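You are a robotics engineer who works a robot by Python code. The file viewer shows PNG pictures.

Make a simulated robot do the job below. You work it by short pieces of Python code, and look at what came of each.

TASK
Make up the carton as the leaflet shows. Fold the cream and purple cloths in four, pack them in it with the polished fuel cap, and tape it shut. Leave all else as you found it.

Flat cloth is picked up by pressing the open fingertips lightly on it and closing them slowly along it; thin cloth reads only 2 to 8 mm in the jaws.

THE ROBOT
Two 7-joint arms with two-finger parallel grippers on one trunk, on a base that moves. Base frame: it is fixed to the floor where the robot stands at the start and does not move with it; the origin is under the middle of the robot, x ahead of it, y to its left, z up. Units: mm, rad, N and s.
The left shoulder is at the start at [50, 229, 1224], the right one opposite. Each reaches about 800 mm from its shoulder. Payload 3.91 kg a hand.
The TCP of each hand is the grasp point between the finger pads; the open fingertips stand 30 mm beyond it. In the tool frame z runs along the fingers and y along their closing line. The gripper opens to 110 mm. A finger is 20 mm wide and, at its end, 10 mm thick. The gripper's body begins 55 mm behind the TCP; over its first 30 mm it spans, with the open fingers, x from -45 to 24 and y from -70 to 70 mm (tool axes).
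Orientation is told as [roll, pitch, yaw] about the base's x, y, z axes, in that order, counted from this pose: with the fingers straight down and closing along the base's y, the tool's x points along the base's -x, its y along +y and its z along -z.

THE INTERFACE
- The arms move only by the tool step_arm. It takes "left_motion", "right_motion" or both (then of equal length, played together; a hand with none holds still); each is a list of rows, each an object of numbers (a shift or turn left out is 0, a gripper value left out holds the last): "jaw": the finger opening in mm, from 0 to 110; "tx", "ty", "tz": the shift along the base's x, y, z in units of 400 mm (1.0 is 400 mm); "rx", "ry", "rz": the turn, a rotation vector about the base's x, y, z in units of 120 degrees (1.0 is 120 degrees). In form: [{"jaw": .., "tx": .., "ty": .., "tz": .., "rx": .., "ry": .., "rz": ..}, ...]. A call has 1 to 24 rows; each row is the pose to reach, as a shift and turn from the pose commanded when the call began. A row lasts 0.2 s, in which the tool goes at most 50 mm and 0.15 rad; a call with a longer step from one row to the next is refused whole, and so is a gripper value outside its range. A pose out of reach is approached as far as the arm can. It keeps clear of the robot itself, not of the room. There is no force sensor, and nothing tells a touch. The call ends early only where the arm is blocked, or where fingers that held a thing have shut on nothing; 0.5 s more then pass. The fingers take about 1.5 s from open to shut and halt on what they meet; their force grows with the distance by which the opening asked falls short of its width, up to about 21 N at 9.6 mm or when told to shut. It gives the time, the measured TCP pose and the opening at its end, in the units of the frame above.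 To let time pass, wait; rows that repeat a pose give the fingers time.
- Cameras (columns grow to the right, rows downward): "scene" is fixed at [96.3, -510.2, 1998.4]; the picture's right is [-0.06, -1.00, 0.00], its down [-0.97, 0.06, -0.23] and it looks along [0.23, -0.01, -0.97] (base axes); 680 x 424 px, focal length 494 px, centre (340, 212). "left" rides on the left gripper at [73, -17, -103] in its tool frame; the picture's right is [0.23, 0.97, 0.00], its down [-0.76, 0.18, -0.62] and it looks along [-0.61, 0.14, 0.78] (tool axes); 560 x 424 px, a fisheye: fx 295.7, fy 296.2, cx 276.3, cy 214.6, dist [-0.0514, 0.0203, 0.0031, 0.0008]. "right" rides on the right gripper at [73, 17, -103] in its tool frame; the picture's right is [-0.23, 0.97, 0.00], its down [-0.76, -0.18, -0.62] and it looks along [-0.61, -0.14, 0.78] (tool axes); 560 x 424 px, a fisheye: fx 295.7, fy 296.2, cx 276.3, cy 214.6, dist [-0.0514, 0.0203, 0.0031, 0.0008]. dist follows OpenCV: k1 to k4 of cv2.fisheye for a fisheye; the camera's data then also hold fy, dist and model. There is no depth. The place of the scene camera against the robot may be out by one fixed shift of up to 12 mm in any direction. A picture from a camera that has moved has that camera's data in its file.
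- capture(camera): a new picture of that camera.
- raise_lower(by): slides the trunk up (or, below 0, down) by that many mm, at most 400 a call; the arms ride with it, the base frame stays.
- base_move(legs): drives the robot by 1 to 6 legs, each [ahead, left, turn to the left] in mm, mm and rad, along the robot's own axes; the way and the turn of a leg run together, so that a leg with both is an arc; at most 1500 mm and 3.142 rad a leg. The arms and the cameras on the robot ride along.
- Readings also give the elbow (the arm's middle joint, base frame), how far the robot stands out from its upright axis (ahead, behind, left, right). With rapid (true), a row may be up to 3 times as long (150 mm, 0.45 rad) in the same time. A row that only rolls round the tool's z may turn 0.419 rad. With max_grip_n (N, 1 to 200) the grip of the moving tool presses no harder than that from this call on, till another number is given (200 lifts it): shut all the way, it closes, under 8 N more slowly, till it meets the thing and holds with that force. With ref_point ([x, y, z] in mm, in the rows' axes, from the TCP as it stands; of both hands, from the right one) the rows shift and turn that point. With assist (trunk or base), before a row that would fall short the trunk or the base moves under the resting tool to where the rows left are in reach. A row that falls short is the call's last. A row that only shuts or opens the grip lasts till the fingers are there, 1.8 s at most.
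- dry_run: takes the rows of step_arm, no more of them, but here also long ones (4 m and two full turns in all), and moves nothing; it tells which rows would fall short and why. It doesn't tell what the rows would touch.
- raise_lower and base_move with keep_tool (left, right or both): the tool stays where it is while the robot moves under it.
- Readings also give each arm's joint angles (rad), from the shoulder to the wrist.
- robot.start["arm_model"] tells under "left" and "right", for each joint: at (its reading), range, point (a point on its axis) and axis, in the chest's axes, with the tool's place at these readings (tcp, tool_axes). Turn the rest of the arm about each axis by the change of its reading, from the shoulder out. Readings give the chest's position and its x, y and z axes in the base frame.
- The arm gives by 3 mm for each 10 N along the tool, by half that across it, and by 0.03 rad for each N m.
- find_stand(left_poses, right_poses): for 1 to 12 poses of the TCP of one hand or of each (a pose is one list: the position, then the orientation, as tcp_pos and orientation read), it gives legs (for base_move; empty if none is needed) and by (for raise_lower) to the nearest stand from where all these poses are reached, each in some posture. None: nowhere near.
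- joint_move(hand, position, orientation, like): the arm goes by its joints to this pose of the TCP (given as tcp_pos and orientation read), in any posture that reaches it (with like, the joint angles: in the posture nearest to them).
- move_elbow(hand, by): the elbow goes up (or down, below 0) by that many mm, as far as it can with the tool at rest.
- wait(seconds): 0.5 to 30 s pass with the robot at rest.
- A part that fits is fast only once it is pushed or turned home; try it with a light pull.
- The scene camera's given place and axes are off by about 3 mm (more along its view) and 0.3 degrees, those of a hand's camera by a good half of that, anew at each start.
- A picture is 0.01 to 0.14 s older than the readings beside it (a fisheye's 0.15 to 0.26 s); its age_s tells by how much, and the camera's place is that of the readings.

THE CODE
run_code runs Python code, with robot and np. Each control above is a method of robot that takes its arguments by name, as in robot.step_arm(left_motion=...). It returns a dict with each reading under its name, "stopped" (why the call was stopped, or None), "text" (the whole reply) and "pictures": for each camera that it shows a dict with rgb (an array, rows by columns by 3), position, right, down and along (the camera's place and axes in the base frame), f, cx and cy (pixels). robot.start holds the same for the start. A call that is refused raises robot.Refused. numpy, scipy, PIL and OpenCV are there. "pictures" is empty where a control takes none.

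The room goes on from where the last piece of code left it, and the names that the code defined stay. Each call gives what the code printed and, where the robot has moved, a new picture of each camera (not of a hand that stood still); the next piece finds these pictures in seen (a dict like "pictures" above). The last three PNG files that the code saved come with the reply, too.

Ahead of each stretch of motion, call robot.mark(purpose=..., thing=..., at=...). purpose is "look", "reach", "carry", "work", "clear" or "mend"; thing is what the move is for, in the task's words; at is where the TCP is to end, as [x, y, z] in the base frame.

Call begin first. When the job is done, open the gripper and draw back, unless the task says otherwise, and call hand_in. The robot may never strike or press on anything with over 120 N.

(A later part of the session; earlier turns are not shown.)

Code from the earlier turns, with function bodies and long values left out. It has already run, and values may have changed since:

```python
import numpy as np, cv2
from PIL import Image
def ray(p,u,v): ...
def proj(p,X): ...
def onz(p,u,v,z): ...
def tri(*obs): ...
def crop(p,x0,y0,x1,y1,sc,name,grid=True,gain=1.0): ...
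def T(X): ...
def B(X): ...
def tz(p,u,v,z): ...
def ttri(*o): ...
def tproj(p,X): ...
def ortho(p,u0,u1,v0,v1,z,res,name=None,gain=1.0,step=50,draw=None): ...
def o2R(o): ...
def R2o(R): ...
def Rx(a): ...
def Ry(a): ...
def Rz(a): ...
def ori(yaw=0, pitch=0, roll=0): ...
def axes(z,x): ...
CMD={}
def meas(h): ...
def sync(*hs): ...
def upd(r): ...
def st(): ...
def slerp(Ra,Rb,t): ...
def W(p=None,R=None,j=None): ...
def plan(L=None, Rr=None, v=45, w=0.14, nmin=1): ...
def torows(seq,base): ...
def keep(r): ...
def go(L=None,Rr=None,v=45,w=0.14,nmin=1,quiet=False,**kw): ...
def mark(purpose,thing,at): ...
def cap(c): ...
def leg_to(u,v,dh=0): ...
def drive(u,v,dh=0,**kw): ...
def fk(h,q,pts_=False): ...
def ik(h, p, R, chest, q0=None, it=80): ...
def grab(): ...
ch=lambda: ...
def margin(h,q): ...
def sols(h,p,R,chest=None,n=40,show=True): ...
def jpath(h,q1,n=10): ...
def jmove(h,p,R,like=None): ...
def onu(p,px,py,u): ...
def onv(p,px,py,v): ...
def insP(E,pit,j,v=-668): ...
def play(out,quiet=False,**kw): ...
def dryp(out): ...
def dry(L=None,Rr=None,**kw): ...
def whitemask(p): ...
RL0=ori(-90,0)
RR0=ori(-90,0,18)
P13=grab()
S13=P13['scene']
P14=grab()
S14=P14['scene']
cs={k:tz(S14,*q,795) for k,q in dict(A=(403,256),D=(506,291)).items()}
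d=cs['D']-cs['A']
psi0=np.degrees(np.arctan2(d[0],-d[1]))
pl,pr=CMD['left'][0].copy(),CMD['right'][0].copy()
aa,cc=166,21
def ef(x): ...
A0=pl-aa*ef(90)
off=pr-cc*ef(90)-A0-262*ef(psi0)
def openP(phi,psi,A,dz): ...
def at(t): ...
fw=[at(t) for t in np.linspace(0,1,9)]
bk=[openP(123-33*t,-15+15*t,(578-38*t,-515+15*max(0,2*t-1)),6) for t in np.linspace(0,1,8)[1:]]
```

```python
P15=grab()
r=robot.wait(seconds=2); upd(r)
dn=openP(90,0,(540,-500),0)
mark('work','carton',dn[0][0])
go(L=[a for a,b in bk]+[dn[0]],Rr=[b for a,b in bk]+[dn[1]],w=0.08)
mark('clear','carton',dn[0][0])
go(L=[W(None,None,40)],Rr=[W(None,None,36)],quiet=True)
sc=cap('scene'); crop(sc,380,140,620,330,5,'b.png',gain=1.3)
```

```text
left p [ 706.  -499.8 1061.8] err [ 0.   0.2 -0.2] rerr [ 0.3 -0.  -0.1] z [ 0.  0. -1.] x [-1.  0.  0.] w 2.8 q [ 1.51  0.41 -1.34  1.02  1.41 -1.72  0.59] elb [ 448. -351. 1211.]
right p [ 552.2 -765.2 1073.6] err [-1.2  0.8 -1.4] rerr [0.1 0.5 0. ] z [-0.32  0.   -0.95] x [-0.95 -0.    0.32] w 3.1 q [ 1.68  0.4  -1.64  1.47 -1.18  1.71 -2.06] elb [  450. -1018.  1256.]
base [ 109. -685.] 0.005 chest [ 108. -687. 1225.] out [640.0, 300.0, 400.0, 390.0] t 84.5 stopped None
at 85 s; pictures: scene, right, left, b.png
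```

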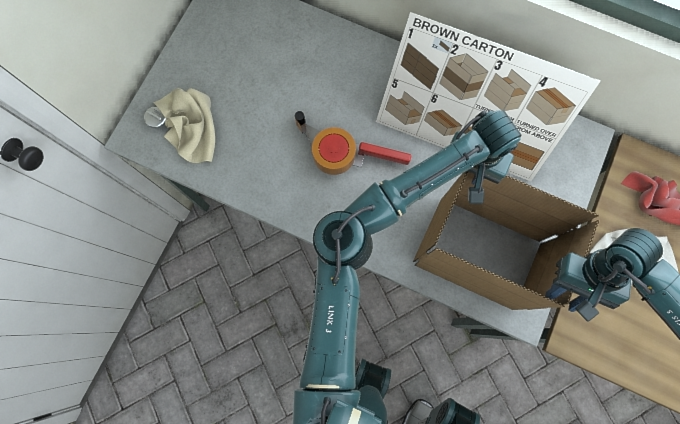

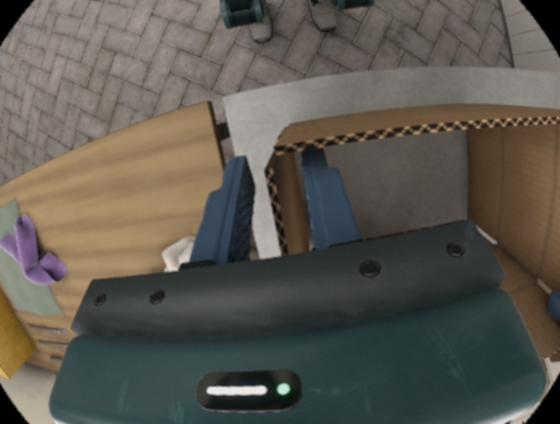

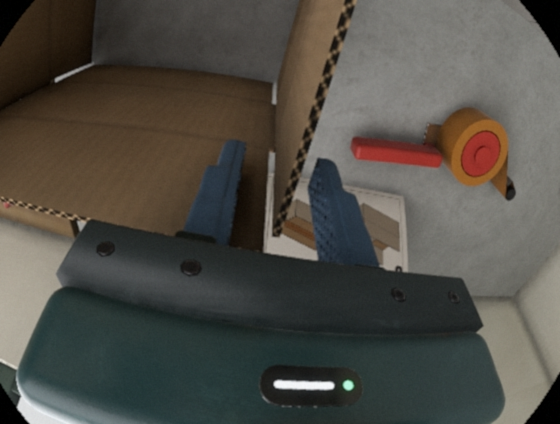

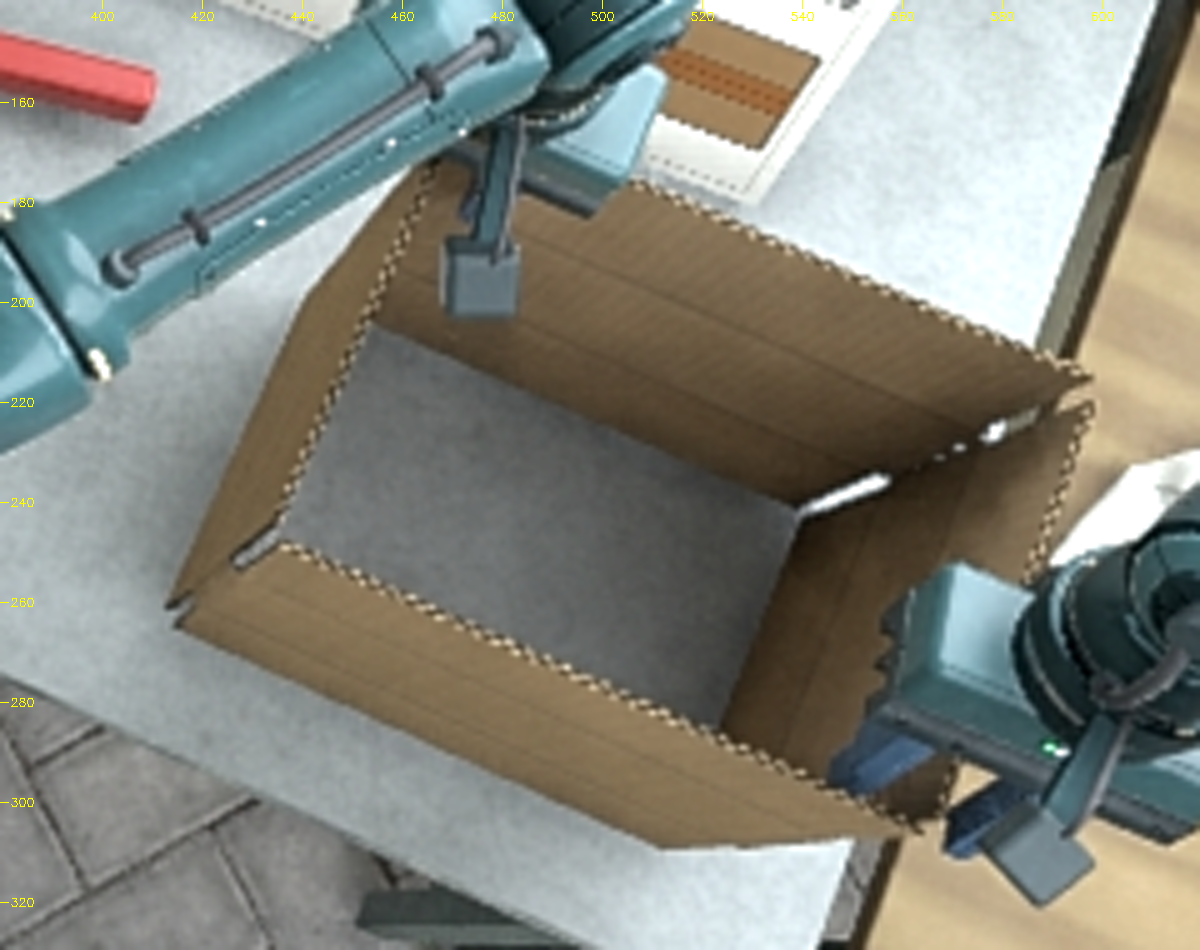

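```python
P16=grab(); S16=P16['scene']
cs={k:tz(S16,*q,795).round(1) for k,q in dict(A=(413,263),D=(512,309.5),B=(453.5,204),C=(540,242)).items()}; print(cs)
print([tz(S16,*q,1077).round(1) for q in [(434,247),(564,306),(598,217)]])
def shortP(al,vw,sg,zh,u,gam=15,r=62,extra=0,yaw=0):
    # sg=+1: wall on the left (inward is -v); sg=-1: wall on the right
    a=np.radians(al); d=10*abs(np.cos(a+np.radians(gam)))+2+extra
    x=r*np.sin(a)-d*np.cos(a); z=r*np.cos(a)+d*np.sin(a)
    R=ori(yaw,0,-sg*gam); tip=np.array([u,vw-sg*x,zh+z])
    return W(tip-30*R[:,2],R,0)
VL,VR,ZH=-500,-764,985
sl=shortP(0,VL,1,ZH,652,extra=10); sr=shortP(0,VR,-1,ZH+3,646,extra=10)
pl,pr=CMD['left'][0],CMD['right'][0]
Ls=[W(pl+[0,0,58]),W(sl[0]+[0,5,50],sl[1],0),sl]; Rs=[W(pr+[6,0,52]),W(sr[0]+[0,-5,52],sr[1],0),sr]
fl=[shortP(al,VL,1,ZH,652) for al in range(0,136,15)]; fr=[shortP(al,VR,-1,ZH+3,646) for al in range(0,136,15)]
dry(L=Ls+fl,Rr=Rs+fr)
mark('reach','carton',sl[0])
go(L=Ls,Rr=Rs,v=[30,30,25])
```

```text
{'A': array([ 541.3, -500.1,  795. ]), 'D': array([ 538.5, -758.6,  795. ]), 'B': array([ 721.1, -534.2,  795. ]), 'C': array([ 721.4, -764. ,  795. ])}
[array([ 535.9, -501.3, 1077. ]), array([ 535.3, -759.5, 1077. ]), array([ 721.7, -763.5, 1077. ])]
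every row is in reach
left p [ 652.6 -470.5 1075.4] err [ 0.6  0.1 -0.6] rerr [ 0.1  0.1 -0.2] z [-0.   -0.26 -0.97] x [-1.  0.  0.] w 0.0 q [ 1.4   0.7  -1.17  1.37  1.59 -1.67  0.64] elb [ 403. -271. 1188.]
right p [ 644.4 -793.1 1077. ] err [-1.6  0.3 -2. ] rerr [0.2 0.4 0.9] z [-0.01  0.26 -0.97] x [-1.   -0.01  0.01] w 0.0 q [ 1.64  0.54 -1.56  1.39 -1.34  1.44 -2.31] elb [  435. -1055.  1243.]
base [ 109. -685.] 0.005 chest [ 108. -687. 1224.] out [590.0, 300.0, 480.0, 430.0] t 87.5 stopped None
at 87 s; pictures: scene, right, left
```

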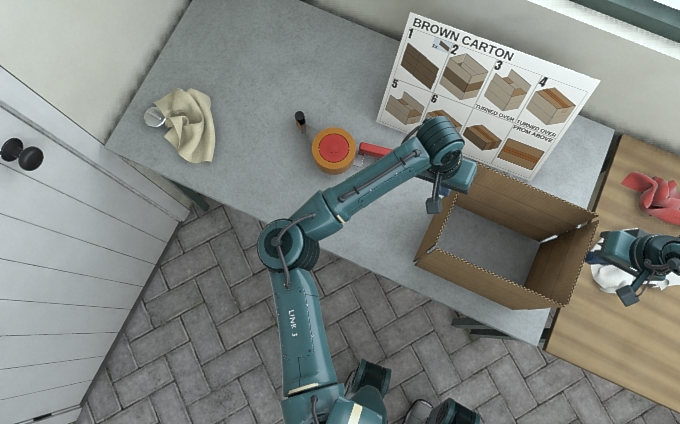

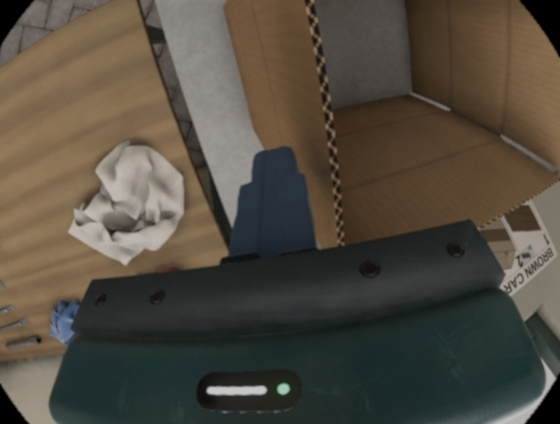

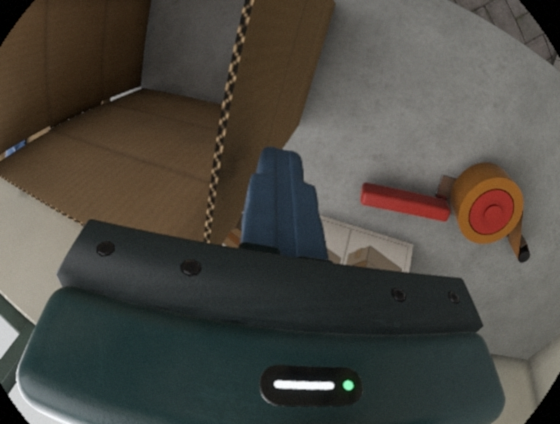

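```python
P17=grab()
mark('work','carton',fl[6][0])
go(L=fl[:7],Rr=fr[:7],v=20)
```

```text
left p [ 651.9 -553.6 1019.9] err [-0.1  0.6  1.3] rerr [ 0.3 -0.2 -0.1] z [ 0.   -0.25 -0.97] x [-1.  0. -0.] w 0.0 q [ 1.32  0.55 -1.24  1.37  1.5  -1.54  0.78] elb [ 425. -312. 1163.]
right p [ 645.1 -710.6 1022.7] err [-0.9 -0.8  1.1] rerr [-0.1  0.3  0.6] z [-0.01  0.26 -0.97] x [-1.   -0.01  0.01] w 0.0 q [ 1.57  0.32 -1.62  1.28 -1.4   1.31 -2.22] elb [ 459. -993. 1221.]
base [ 109. -685.] 0.005 chest [ 107. -687. 1224.] out [590.0, 300.0, 440.0, 370.0] t 89.3 stopped None
at 89 s; pictures: scene, right, left
```

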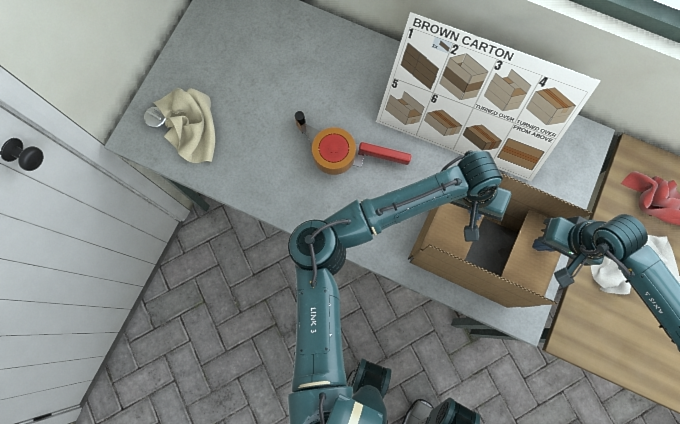

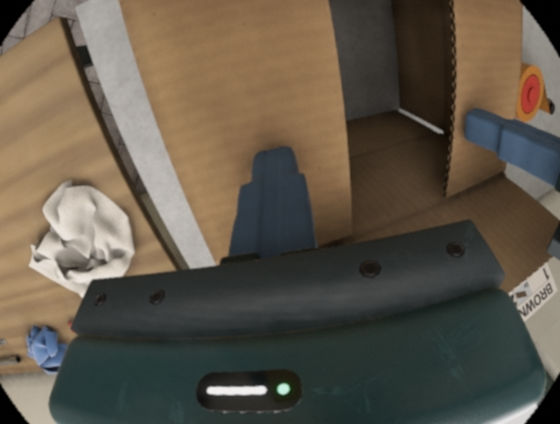

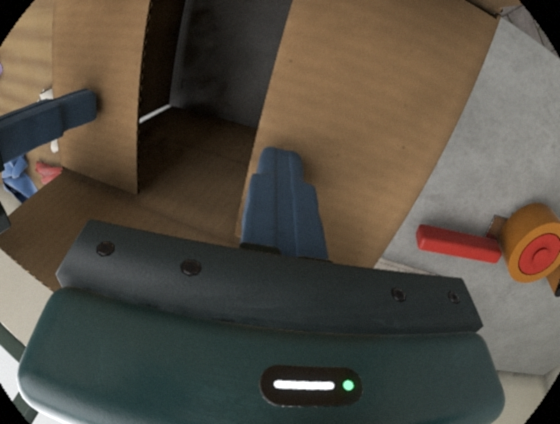

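```python
fl=[shortP(al,VL,1,ZH,654) for al in (105,120,135)]; fr=[shortP(al,VR,-1,ZH+2,650) for al in (105,120,135)]
mark('work','carton',fl[-1][0])
go(L=fl,Rr=fr,v=12)
P18={k:cap(k) for k in('scene','left','right')}
Image.fromarray(np.hstack([P18['left']['rgb'],P18['right']['rgb']])).save('a.png')
```

```text
left p [ 654.1 -544.2  979.6] err [ 0.1 -0.6  1.9] rerr [ 0.1 -0.3 -0.1] z [ 0.   -0.26 -0.97] x [-1.  0. -0.] w 0.0 q [ 1.25  0.56 -1.25  1.35  1.47 -1.48  0.73] elb [ 418. -309. 1144.]
right p [ 648.4 -717.7  981.1] err [-1.6  2.7  1.4] rerr [0.4 0.4 0.8] z [-0.01  0.27 -0.96] x [-1.   -0.01  0.01] w 0.0 q [ 1.5   0.33 -1.64  1.25 -1.43  1.25 -2.26] elb [ 458. -995. 1199.]
base [ 109. -685.] 0.005 chest [ 107. -687. 1224.] out [590.0, 300.0, 450.0, 370.0] t 90.9 stopped None
at 91 s; pictures: scene, right, left, a.png
```

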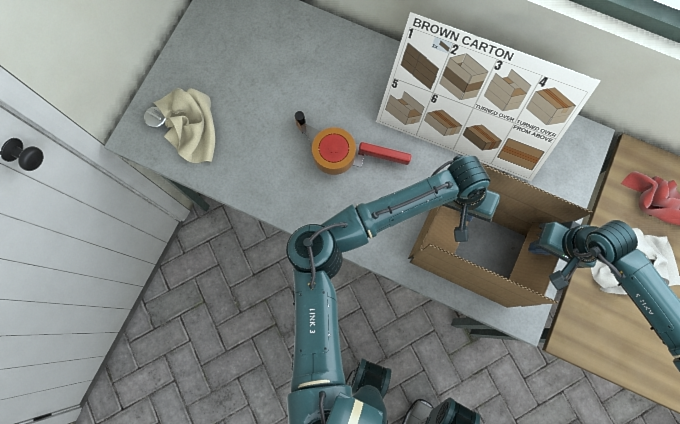

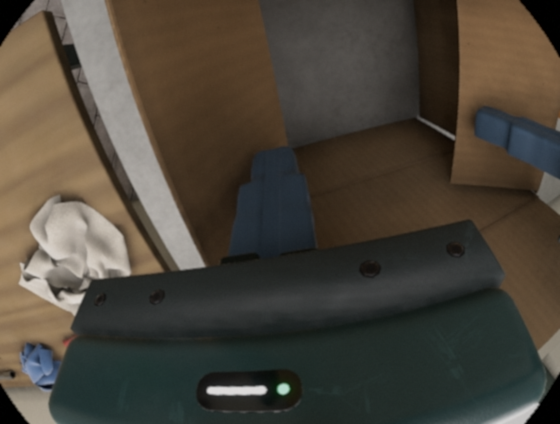

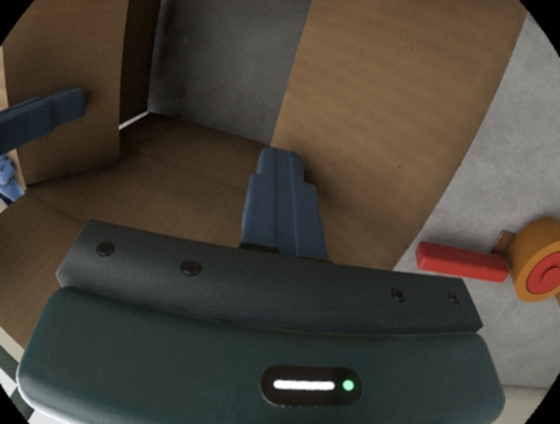

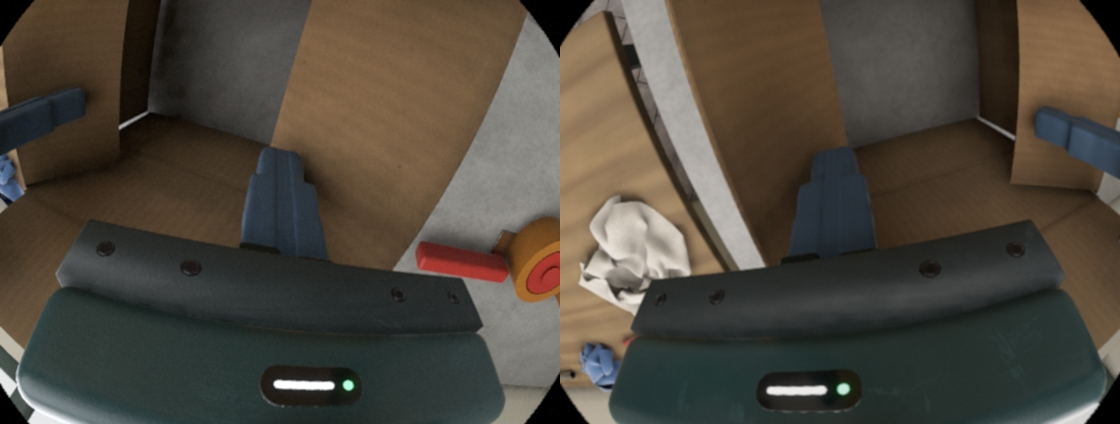

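```python
pl,pr=CMD['left'][0],CMD['right'][0]
mark('clear','carton',pl+[0,0,135])
go(L=[W(pl+[0,-4,45]),W(pl+[0,0,135])],Rr=[W(pr+[0,6,45]),W(pr+[0,0,135])],v=[20,40])
```

```text
left p [ 654.3 -543.8 1113. ] err [ 0.3 -0.2  0.3] rerr [-0.1 -0.1 -0. ] z [ 0.   -0.26 -0.97] x [-1.  0. -0.] w 0.0 q [ 1.48  0.54 -1.17  1.34  1.6  -1.7   0.79] elb [ 432. -313. 1206.]
right p [ 648.9 -718.9 1113. ] err [-1.1  1.5 -1.7] rerr [0.2 0.4 0.9] z [-0.01  0.26 -0.97] x [-1.   -0.01  0.01] w 0.0 q [ 1.7   0.33 -1.53  1.24 -1.32  1.48 -2.23] elb [ 456. -995. 1262.]
base [ 109. -685.] 0.005 chest [ 108. -687. 1224.] out [590.0, 300.0, 440.0, 370.0] t 92.6 stopped None
at 93 s; pictures: scene, right, left
```

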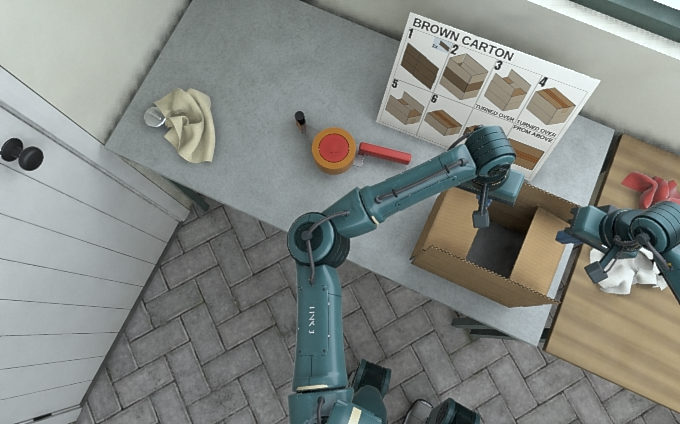

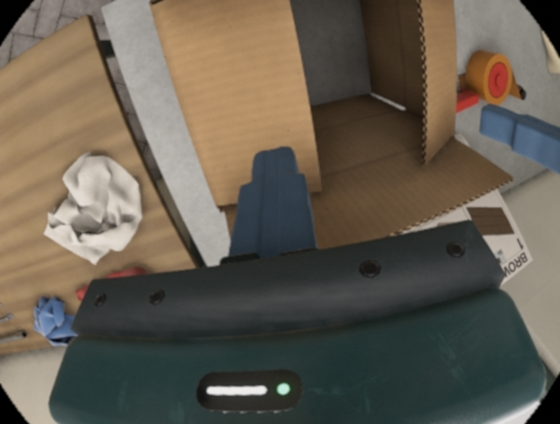

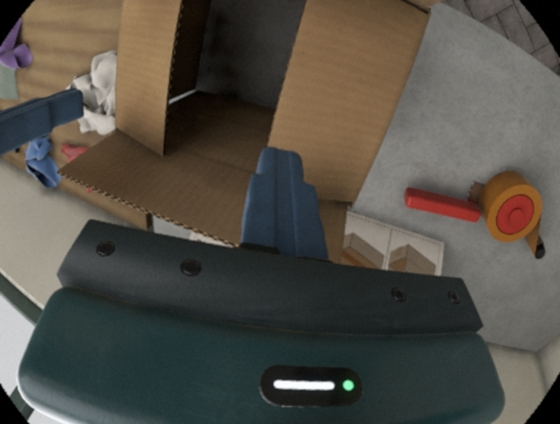

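```python
P19=grab(); L_,R_,S_=P19['left'],P19['right'],P19['scene']
print('R flap free far',ttri((R_,321,191),(L_,163,155)),ttri((R_,321,191),(L_,163,155),(S_,538,207.5)))
print('R hinge far',ttri((R_,220,207),(L_,116,129)))
print('L hinge far',ttri((R_,456,137),(L_,353,203)))
print('far long flap top right',ttri((L_,60,172),(S_,586,205)), 'top left',tz(R_,513,178,1078))
crop(S_,390,150,620,330,5,'b.png',gain=1.3)
for vv in(-575,-580,-585): print(onv(R_,425,165,vv))
```

```text
R flap free far (array([ 720.419, -668.087, 1012.111]), array([1.7, 1.7])) (array([ 718.128, -668.779, 1013.753]), array([2.7, 2.1, 2.7]))
R hinge far (array([ 724.041, -757.378,  981.641]), array([0., 0.]))
L hinge far (array([ 715.191, -490.267,  998.495]), array([4.1, 4.1]))
far long flap top right (array([ 724.15 , -733.758, 1086.945]), array([6.2, 6.2])) top left [ 736.258 -470.82  1078.   ]
[ 711.086 -575.    1040.849]
[ 706.792 -580.    1046.493]
[ 702.498 -585.    1052.137]
at 93 s; pictures: b.png
```

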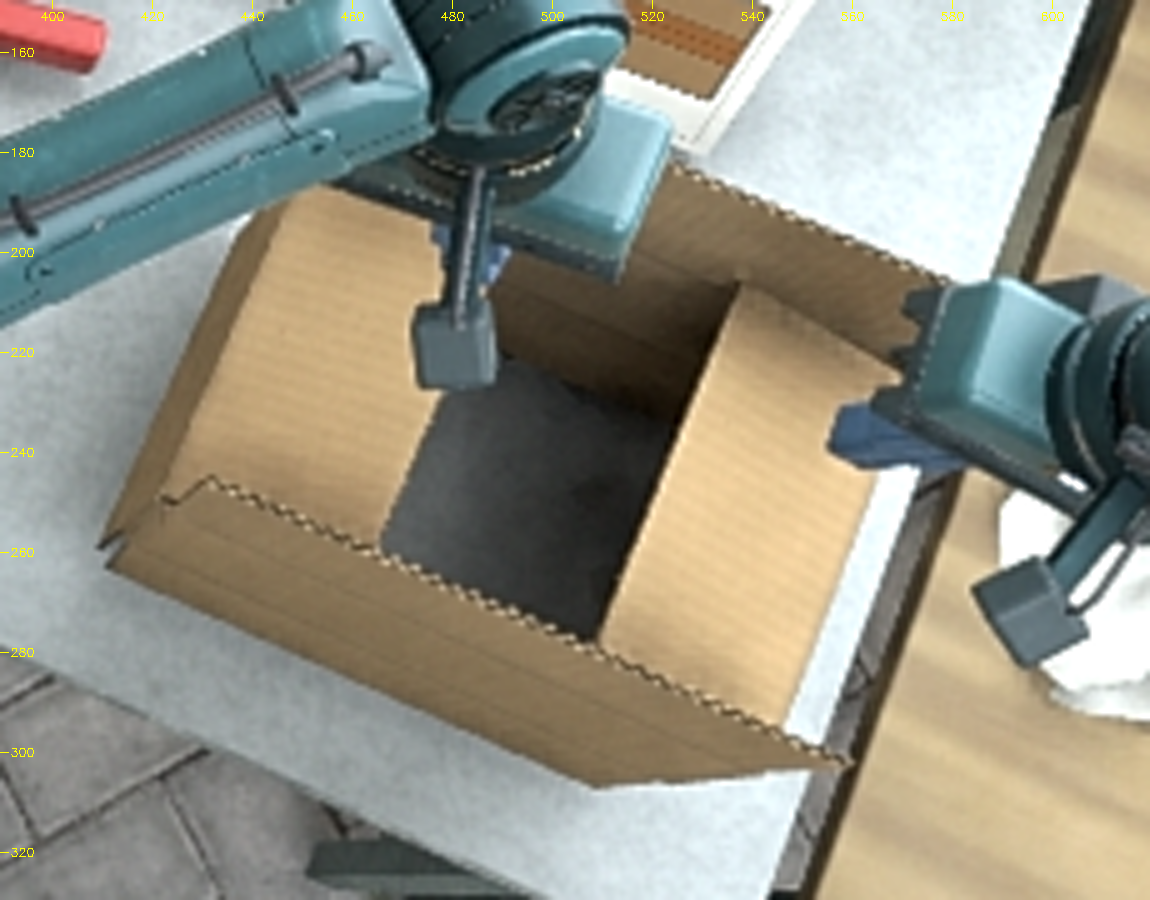

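```python
cs={k:tz(S_,*q,795).round(1) for k,q in dict(A=(410,261),D=(509,307)).items()}; print(cs, tz(S_,424,246,987),tz(S_,547,294,987))
VL,VR,ZH=-492,-757,986
fl=[shortP(al,VL,1,ZH,655,gam=10) for al in (60,90,110,130,145,158)]; fr=[shortP(al,VR,-1,ZH+1,651,gam=10) for al in (70,90,110,130,145,158)]
mark('work','carton',fl[-1][0])
go(L=fl,Rr=fr,v=[35,30,25,20,12,10])
P20={k:cap(k) for k in('scene','left','right')}
Image.fromarray(np.hstack([P20['left']['rgb'],P20['right']['rgb']])).save('a.png')
pl,pr=CMD['left'][0],CMD['right'][0]
mark('clear','carton',pl+[0,-15,150])
go(L=[W(pl+[0,-15,25]),W(pl+[0,-15,150])],Rr=[W(pr+[0,15,25]),W(pr+[0,15,150])],v=[20,40])
```

```text
{'A': array([ 542.8, -491.5,  795. ]), 'D': array([ 541., -750.,  795.])} [ 549.393 -491.392  987.   ] [ 563.747 -755.294  987.   ]
left p [ 654.9 -522.   963.8] err [-0.1 -1.1  1.3] rerr [-0.  -0.1 -0.2] z [ 0.   -0.17 -0.98] x [-1.  0. -0.] w 0.0 q [ 1.26  0.57 -1.3   1.33  1.43 -1.49  0.71] elb [ 417. -306. 1146.]
right p [ 648.9 -725.7  963.5] err [-2.1  2.4  0. ] rerr [0.3 0.3 0.7] z [-0.01  0.18 -0.98] x [-1.   -0.01  0.  ] w 0.0 q [ 1.5   0.3  -1.7   1.23 -1.47  1.27 -2.24] elb [ 460. -987. 1199.]
base [ 109. -685.] 0.005 chest [ 107. -687. 1224.] out [600.0, 300.0, 450.0, 370.0] t 95.2 stopped None
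left p [ 655.2 -535.7 1112.2] err [ 0.2  0.2 -0.3] rerr [ 0.1  0.1 -0.1] z [-0.   -0.17 -0.99] x [-1.  0.  0.] w 0.0 q [ 1.5   0.52 -1.21  1.32  1.56 -1.75  0.8 ] elb [ 434. -318. 1213.]
right p [ 649.3 -712.2 1112.2] err [-1.7  0.9 -1.3] rerr [0.2 0.4 0.8] z [-0.01  0.18 -0.98] x [-1.   -0.01  0.01] w 0.0 q [ 1.72  0.26 -1.57  1.2  -1.34  1.52 -2.21] elb [ 460. -976. 1271.]
base [ 109. -685.] 0.005 chest [ 108. -687. 1225.] out [600.0, 300.0, 440.0, 350.0] t 96.9 stopped None
at 97 s; pictures: scene, right, left, a.png
```

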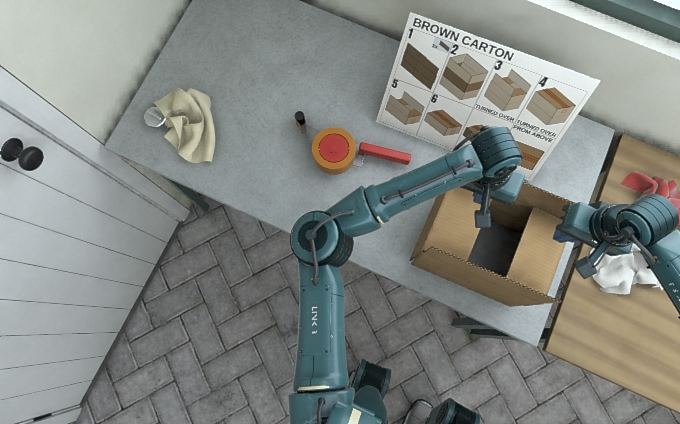

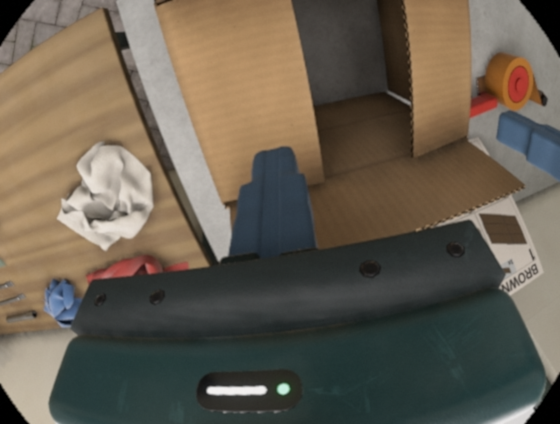

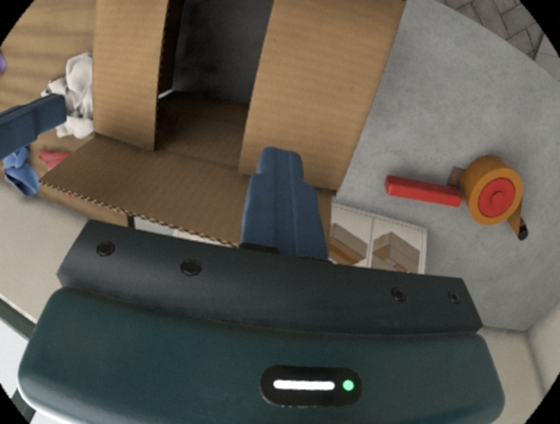

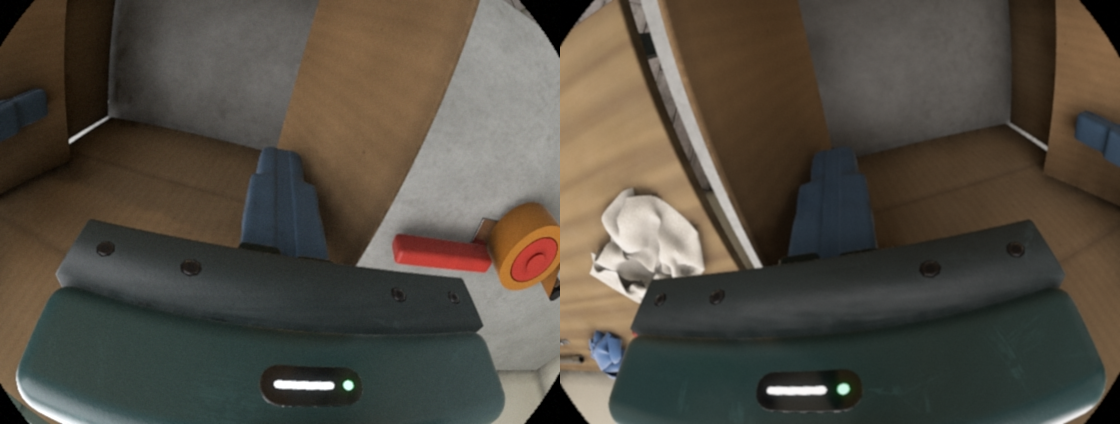

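```python
P21=grab(); L_,R_,S_=P21['left'],P21['right'],P21['scene']
crop(L_,70,90,370,230,4.5,'a.png',gain=1.4); crop(R_,200,100,500,240,4.5,'b.png',gain=1.4)
print('R free',ttri((R_,325,182),(L_,154,151)),'R hinge',ttri((R_,223,203),(L_,94,131)))
print('L free',ttri((R_,414,157),(L_,239,173)),'L hinge',ttri((R_,469,139),(L_,338,191)))
```

```text
R free (array([ 720.844, -662.682,  997.017]), array([1.2, 1.2])) R hinge (array([ 724.601, -758.644,  978.953]), array([0.5, 0.5]))
L free (array([ 713.4  , -573.665, 1007.056]), array([0.9, 0.9])) L hinge (array([ 712.904, -487.414,  994.881]), array([3.7, 3.7]))
at 97 s; pictures: a.png, b.png
```

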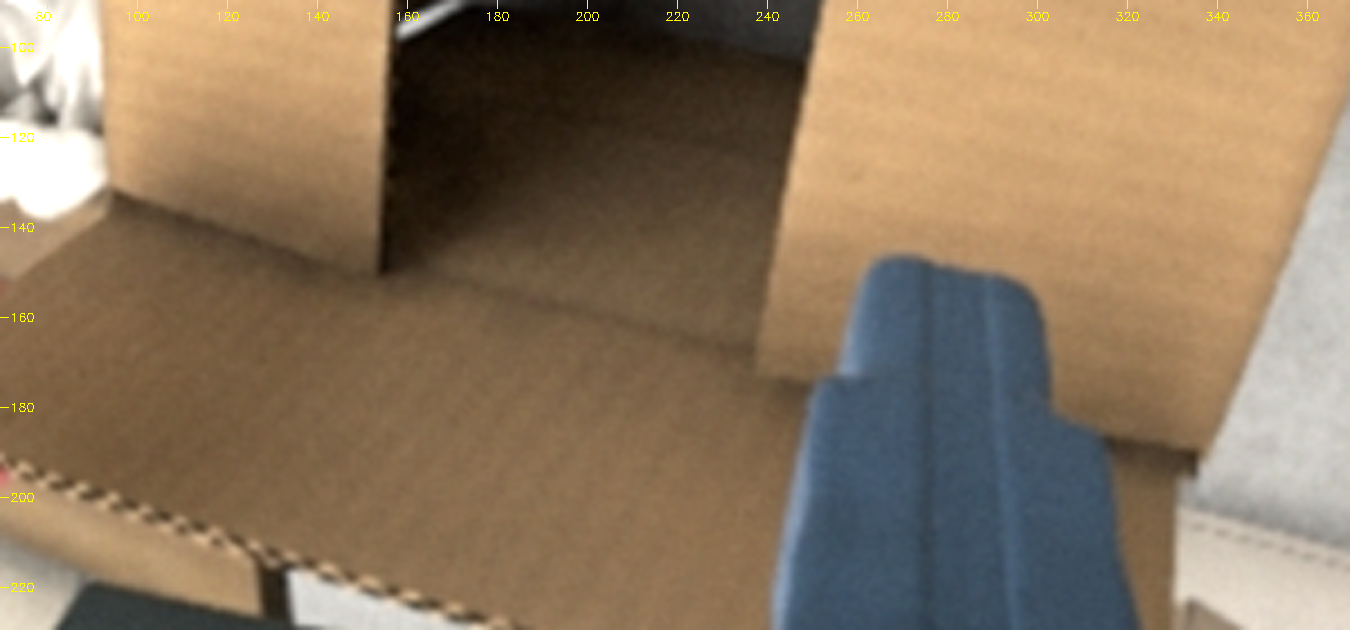

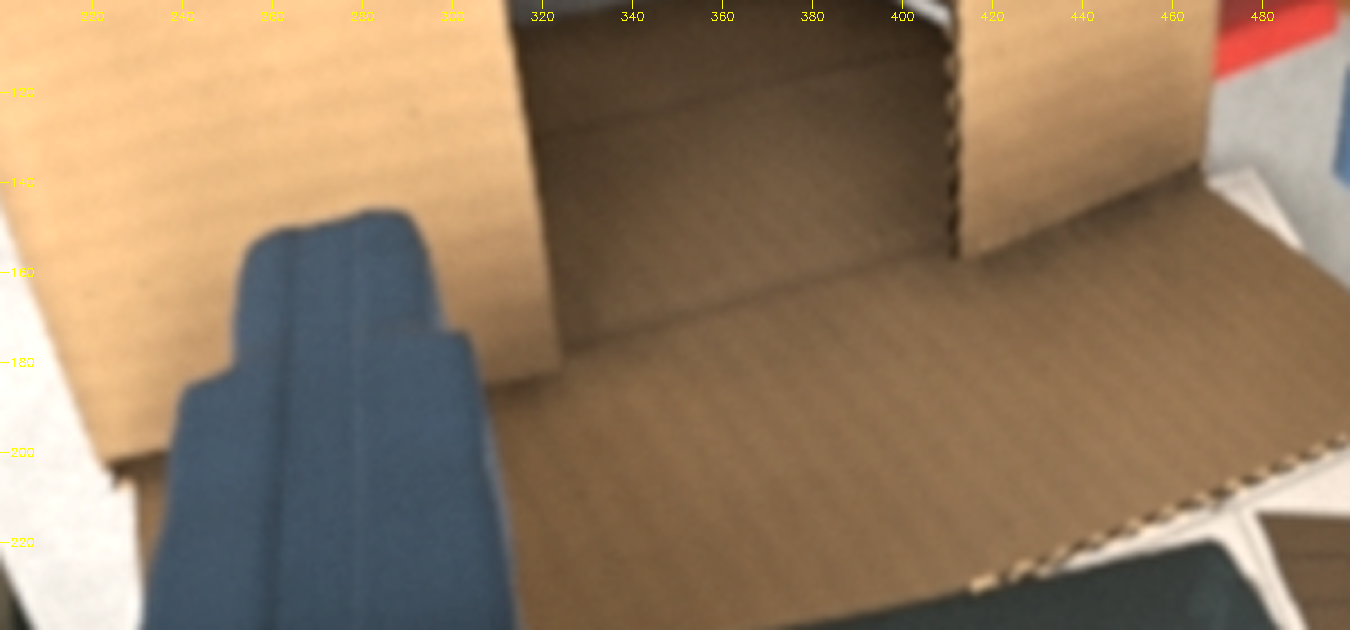

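```python
def longP(al,uw,sg,zh,v,R,r=65,extra=0):
    # sg=+1: near wall (inward is +u); sg=-1: far wall
    a=np.radians(al); d=10*abs(np.cos(a))+4*np.sin(a)+2+extra
    x=r*np.sin(a)-d*np.cos(a); z=r*np.cos(a)+d*np.sin(a)
    return W(np.array([uw+sg*x,v,zh+z])-30*R[:,2],R,0)
RLl=ori(0,4,-22); RRl=ori(0,12,22)
UN,UF,ZH=539,721,988
sl=longP(0,UF,-1,ZH,-594,RLl,extra=10); sr=longP(0,UN,1,ZH+1,-652,RRl,extra=10)
Ls=[W(CMD['left'][0]+[10,-5,16]),W(sl[0]+[0,0,48],RLl),sl]; Rs=[W(CMD['right'][0]+[-20,5,18]),W(sr[0]+[0,0,48],RRl),sr]
fl=[longP(al,UF,-1,ZH,-594,RLl) for al in range(0,91,10)]; fr=[longP(al,UN,1,ZH+1,-652,RRl) for al in range(0,91,10)]
dry(L=Ls+fl,Rr=Rs+fr)
mark('reach','carton',sl[0])
go(L=Ls,Rr=Rs,v=[30,35,25],quiet=True)
mark('work','carton',fl[4][0])
go(L=fl[:5],Rr=fr[:5],v=12)
```

```text
every row is in reach
NOTE ['stopped in row 5 (left hand): the arm was blocked; the commanded pose is now the measured one']
STOPPED stopped in row 5 (left hand): the arm was blocked; the commanded pose is now the measured one
left p [ 708.5 -567.3 1082.3] err [22.  15.5  8.9] rerr [ 0.6 -5.   3.6] z [ 0.17 -0.36 -0.92] x [-0.98 -0.09 -0.15] w 0.0 q [ 1.4   0.48 -1.16  1.23  1.48 -1.46  0.76] elb [ 437. -330. 1186.]
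right p [ 536.6 -661.4 1078.5] err [-28.6   1.6   4.6] rerr [-0.4  3.7  3.5] z [ 0.13  0.37 -0.92] x [-0.99  0.02 -0.13] w 0.0 q [ 1.68  0.43 -1.61  1.84 -1.54  1.16 -1.72] elb [  448. -1024.  1257.]
base [ 109. -685.] 0.005 chest [ 107. -687. 1225.] out [630.0, 300.0, 430.0, 390.0] t 100.4 stopped stopped in row 5 (left hand): the arm was blocked; the commanded pose is now the measured one
at 100 s; pictures: scene, right, left
```

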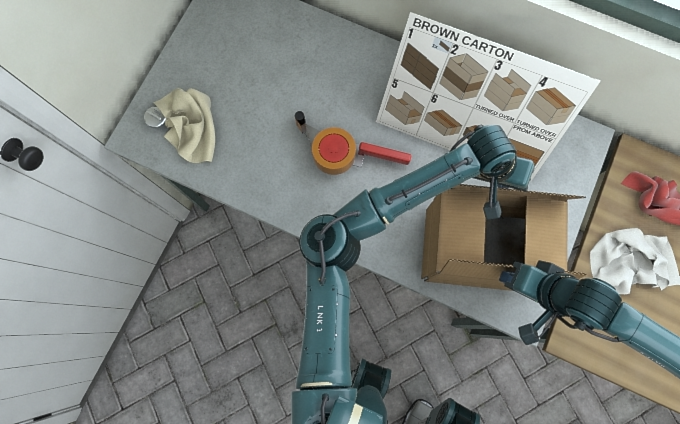

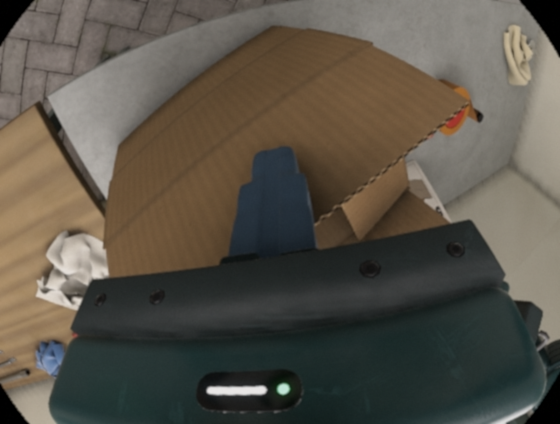

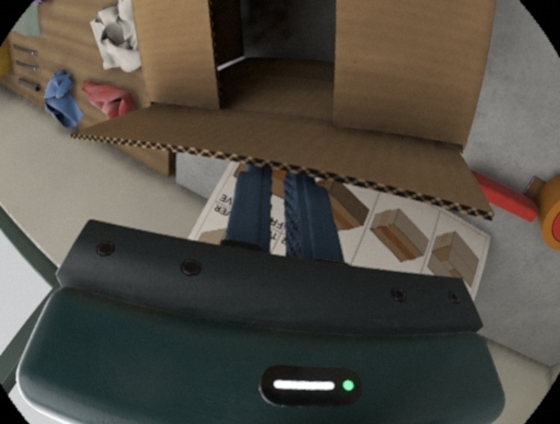

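```python
P22=grab()
pl,pr=CMD['left'][0],CMD['right'][0]
mark('mend','carton',pl+[14,4,0])
go(L=[W(pl+[14,4,0])],Rr=[W(pr+[-14,-4,0])],v=8)
P23={k:cap(k) for k in('scene','left','right')}
crop(P23['scene'],400,150,620,330,5,'b.png',gain=1.3); crop(P23['left'],100,40,520,260,3.2,'a.png',gain=1.5)
```

```text
left p [ 720.7 -565.3 1081.2] err [-1.8 -1.9 -1.1] rerr [-0.1  1.  -0.6] z [ 0.15 -0.36 -0.92] x [-0.99 -0.08 -0.13] w 0.0 q [ 1.42  0.44 -1.16  1.13  1.49 -1.47  0.69] elb [ 443. -342. 1188.]
right p [ 524.7 -665.2 1078. ] err [ 2.2  0.2 -0.5] rerr [ 0.  -0.6 -0.3] z [ 0.14  0.37 -0.92] x [-0.99  0.02 -0.14] w 0.0 q [ 1.69  0.45 -1.61  1.91 -1.57  1.15 -1.66] elb [  445. -1032.  1258.]
base [ 109. -685.] 0.005 chest [ 108. -687. 1226.] out [650.0, 300.0, 420.0, 400.0] t 101.3 stopped None
at 101 s; pictures: scene, right, left, b.png, a.png
```

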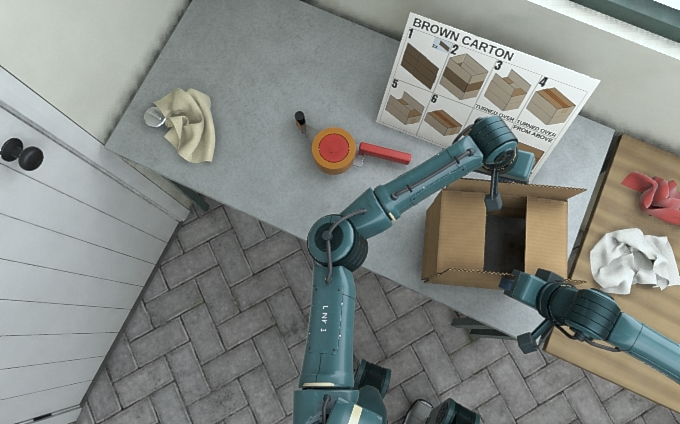

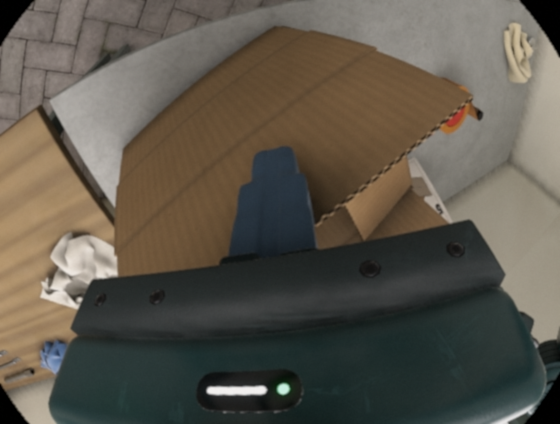

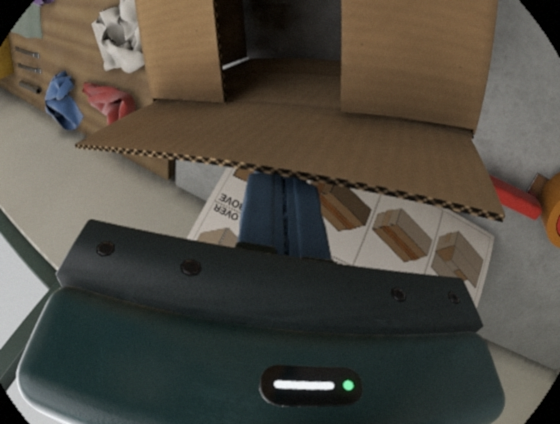

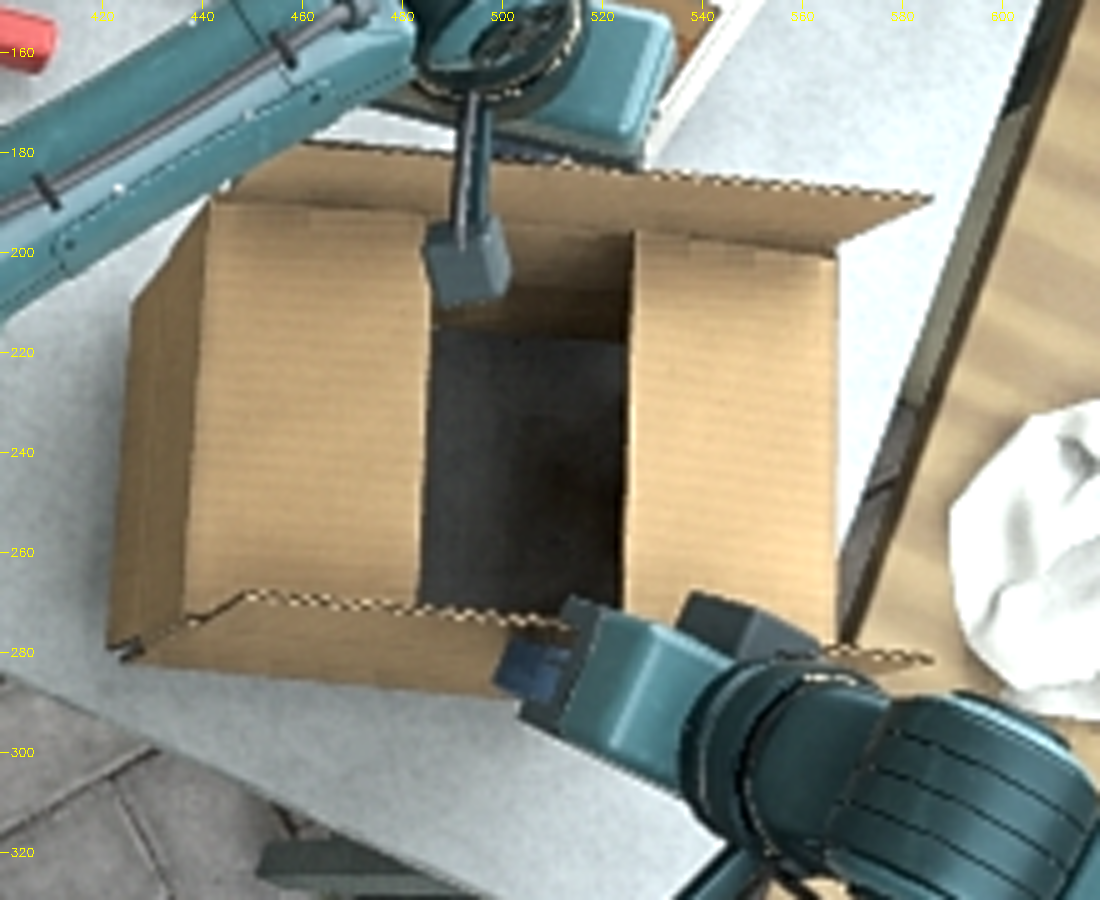

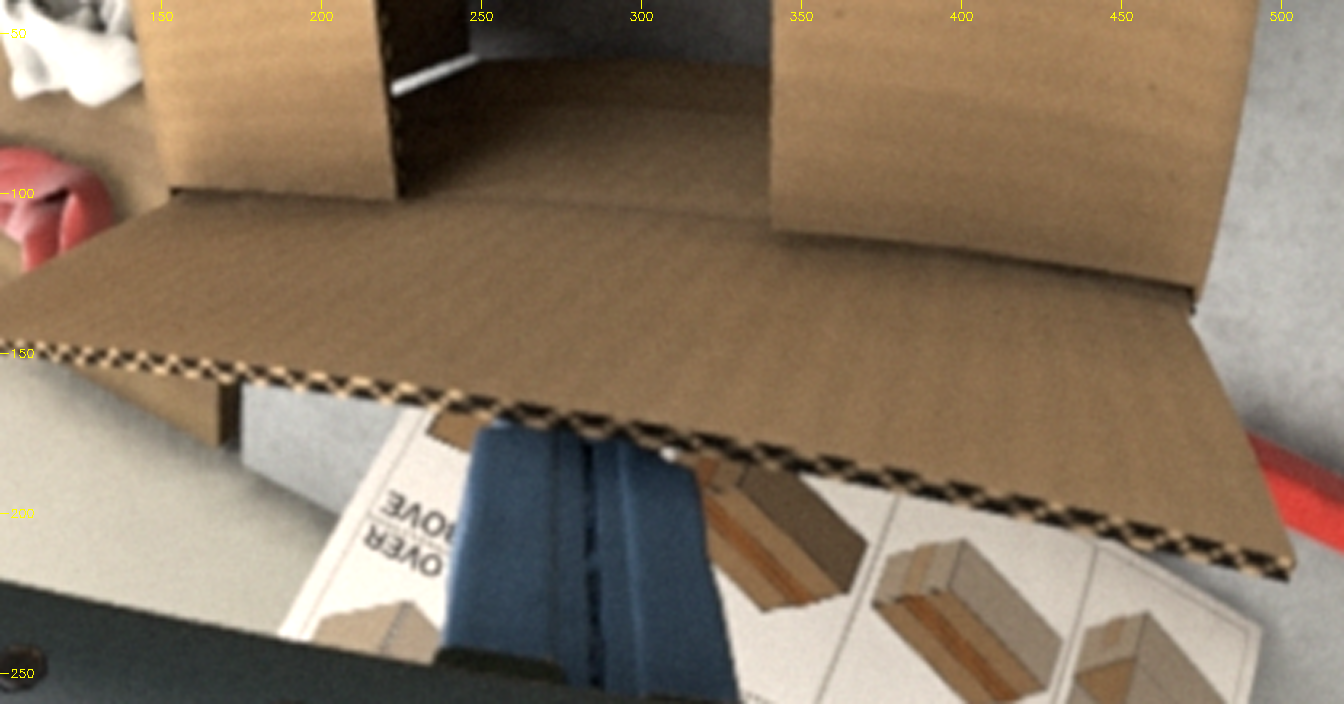

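```python
for nm,P,a,b in [('first',P18,(120,158),(452,183)),('second',P20,(68,165),(484,173))]:
    print(nm,'R free',onu(P['left'],*a,718).round(1),'L free',onu(P['right'],*b,716).round(1))
print('rest1 R',onu(P19['left'],163,155,718).round(1),'L',onu(P19['right'],425,165,716).round(1))
print('rest2 R',onu(P21['left'],154,151,718).round(1),onu(P21['left'],94,131,718).round(1),'L',onu(P21['right'],414,157,716).round(1),onu(P21['right'],469,139,716).round(1))
S_=P23['scene']
print([tz(S_,*q,988).round(1) for q in [(441.5,189.5),(566.5,201),(437,273),(567,285)]],[tz(S_,*q,795).round(1) for q in[(422,281),(426,211)]])
print([tz(S_,*q,1077).round(1) for q in [(460,178),(586,189),(448,268),(586,281.5)]])
```

```text
first R free [ 718.  -700.2  904.9] L free [ 716.  -565.1  938.5]
second R free [ 718.  -711.2  908.1] L free [ 716.  -537.6  909.7]
rest1 R [ 718.  -667.  1012.6] L [ 716.  -569.3 1034.4]
rest2 R [ 718.  -660.9  999.3] [ 718.  -748.8  989.1] L [ 716.  -571.9 1004.7] [ 716.  -488.   996.9]
[array([ 676.8, -478.1,  988. ]), array([ 764.8, -727.2,  988. ]), array([ 508.9, -536.9,  988. ]), array([ 597.8, -785.7,  988. ])] [array([ 510.2, -537. ,  795. ]), array([ 675.3, -478.5,  795. ])]
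[array([ 682.8, -495.3, 1077. ]), array([ 765.1, -725. , 1077. ]), array([ 510.3, -540.2, 1077. ]), array([ 595. , -781.8, 1077. ])]
at 101 s; pictures: none, as the robot has not moved
```

```python
class Box:
    def __init__(s,c,beta,zh): s.c=np.array([c[0],c[1],0.]); s.beta=beta; s.zh=zh; s.R=Rz(beta)
    def p(s,b,a,z): return s.c+s.R@[b,a,0]+[0,0,s.zh+z]      # b: across (far +), a: along (left +), z from the hinge level
    def tip(s,b,a,z,R,j=0):
        R=s.R@R; return W(s.p(b,a,z)-30*R[:,2],R,j)
bx=Box((637.1,-632),19.5,988)
def sp(bx,sg,x,z,gam,b): return bx.tip(b,sg*(132-x),z,ori(0,0,-sg*gam))
path=[(52,105,8),(52,22,6),(52,-10,4),(44,-38,0),(32,-53,-3),(24,-58,-5),(18,-58,-5)]
Ls=[W(CMD['left'][0]+[2,0,48])]+[sp(bx,1,*q,24) for q in path]; Rs=[W(CMD['right'][0]+[-2,0,52])]+[sp(bx,-1,*q,21) for q in path]
dry(L=Ls,Rr=Rs)
mark('mend','carton',Ls[-1][0])
go(L=Ls,Rr=Rs,v=[30,35,35,20,16,12,8,5])
P24={k:cap(k) for k in('scene','left','right')}
```

```text
every row is in reach
left p [ 621.3 -522.3  959. ] err [-1.3 -3.3 -0.9] rerr [-0.4  1.1 -0.4] z [-0.05  0.08 -1.  ] x [-0.94 -0.33  0.02] w 0.0 q [ 1.3   0.53 -1.4   1.44  1.32 -1.66  1.22] elb [ 425. -318. 1154.]
right p [ 695.7 -728.2  959.8] err [ 1.6  1.8 -0.1] rerr [ 0.3 -0.3  0.2] z [ 0.04 -0.08 -1.  ] x [-0.94 -0.34 -0.01] w 0.0 q [ 1.51  0.05 -1.77  0.84 -1.56  1.41 -2.68] elb [ 468. -910. 1203.]
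base [ 109. -685.] 0.005 chest [ 108. -687. 1226.] out [630.0, 300.0, 430.0, 300.0] t 105.7 stopped None
at 106 s; pictures: scene, right, left
```

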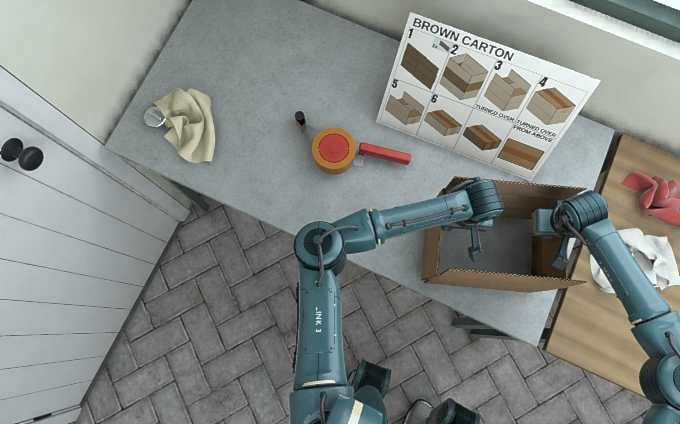

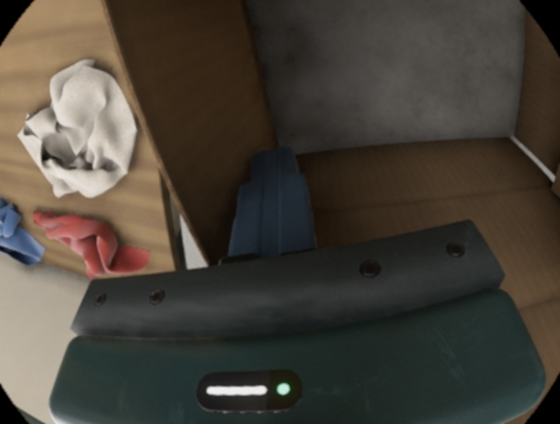

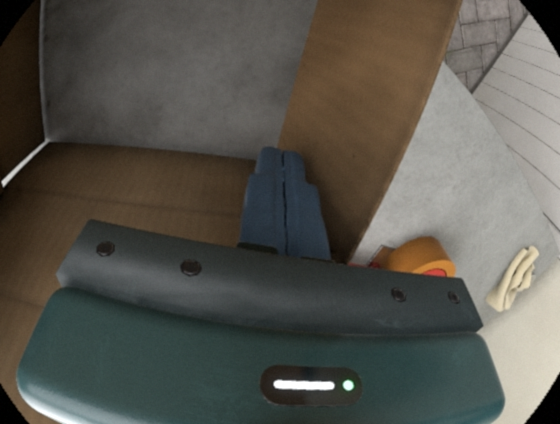

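```python
def inbox(bx,X): return bx.R.T@(np.asarray(X)-bx.c)-[0,0,bx.zh]
print('L',inbox(bx,tz(P24['left'],297,70,902)).round(1),inbox(bx,tz(P24['left'],410,140,990)).round(1))
print('R',inbox(bx,tz(P24['right'],263,80,902)).round(1),inbox(bx,tz(P24['right'],150,140,990)).round(1))
r=robot.wait(seconds=2); upd(r)
path=[(30,-52,-3),(48,-25,0),(50,30,5),(50,104,8)]
Ls=[sp(bx,1,*q,24) for q in path]; Rs=[sp(bx,-1,*q,21) for q in path]
mark('clear','carton',Ls[-1][0])
go(L=Ls,Rr=Rs,v=[12,25,35,40])
```

```text
L [-25.6 115.  -86. ] [-27.3 136.4   2. ]
R [ -17.1 -113.3  -86. ] [ -27.5 -133.8    2. ]
left p [ 630.  -544.9 1120.9] err [-0.9 -2.2 -0.8] rerr [-0.3  1.3 -0.7] z [ 0.02 -0.14 -0.99] x [-0.95 -0.32  0.02] w 0.0 q [ 1.5   0.55 -1.19  1.47  1.54 -1.78  1.24] elb [ 430. -311. 1213.]
right p [ 687.8 -706.3 1122.1] err [ 2.1 -0.1  0.4] rerr [ 0.1 -0.7 -0.1] z [-0.03  0.13 -0.99] x [-0.94 -0.33 -0.01] w 0.0 q [ 1.72  0.09 -1.56  0.84 -1.36  1.62 -2.71] elb [ 465. -923. 1272.]
base [ 109. -685.] 0.005 chest [ 108. -687. 1226.] out [640.0, 300.0, 440.0, 300.0] t 109.9 stopped None
at 110 s; pictures: scene, right, left
```

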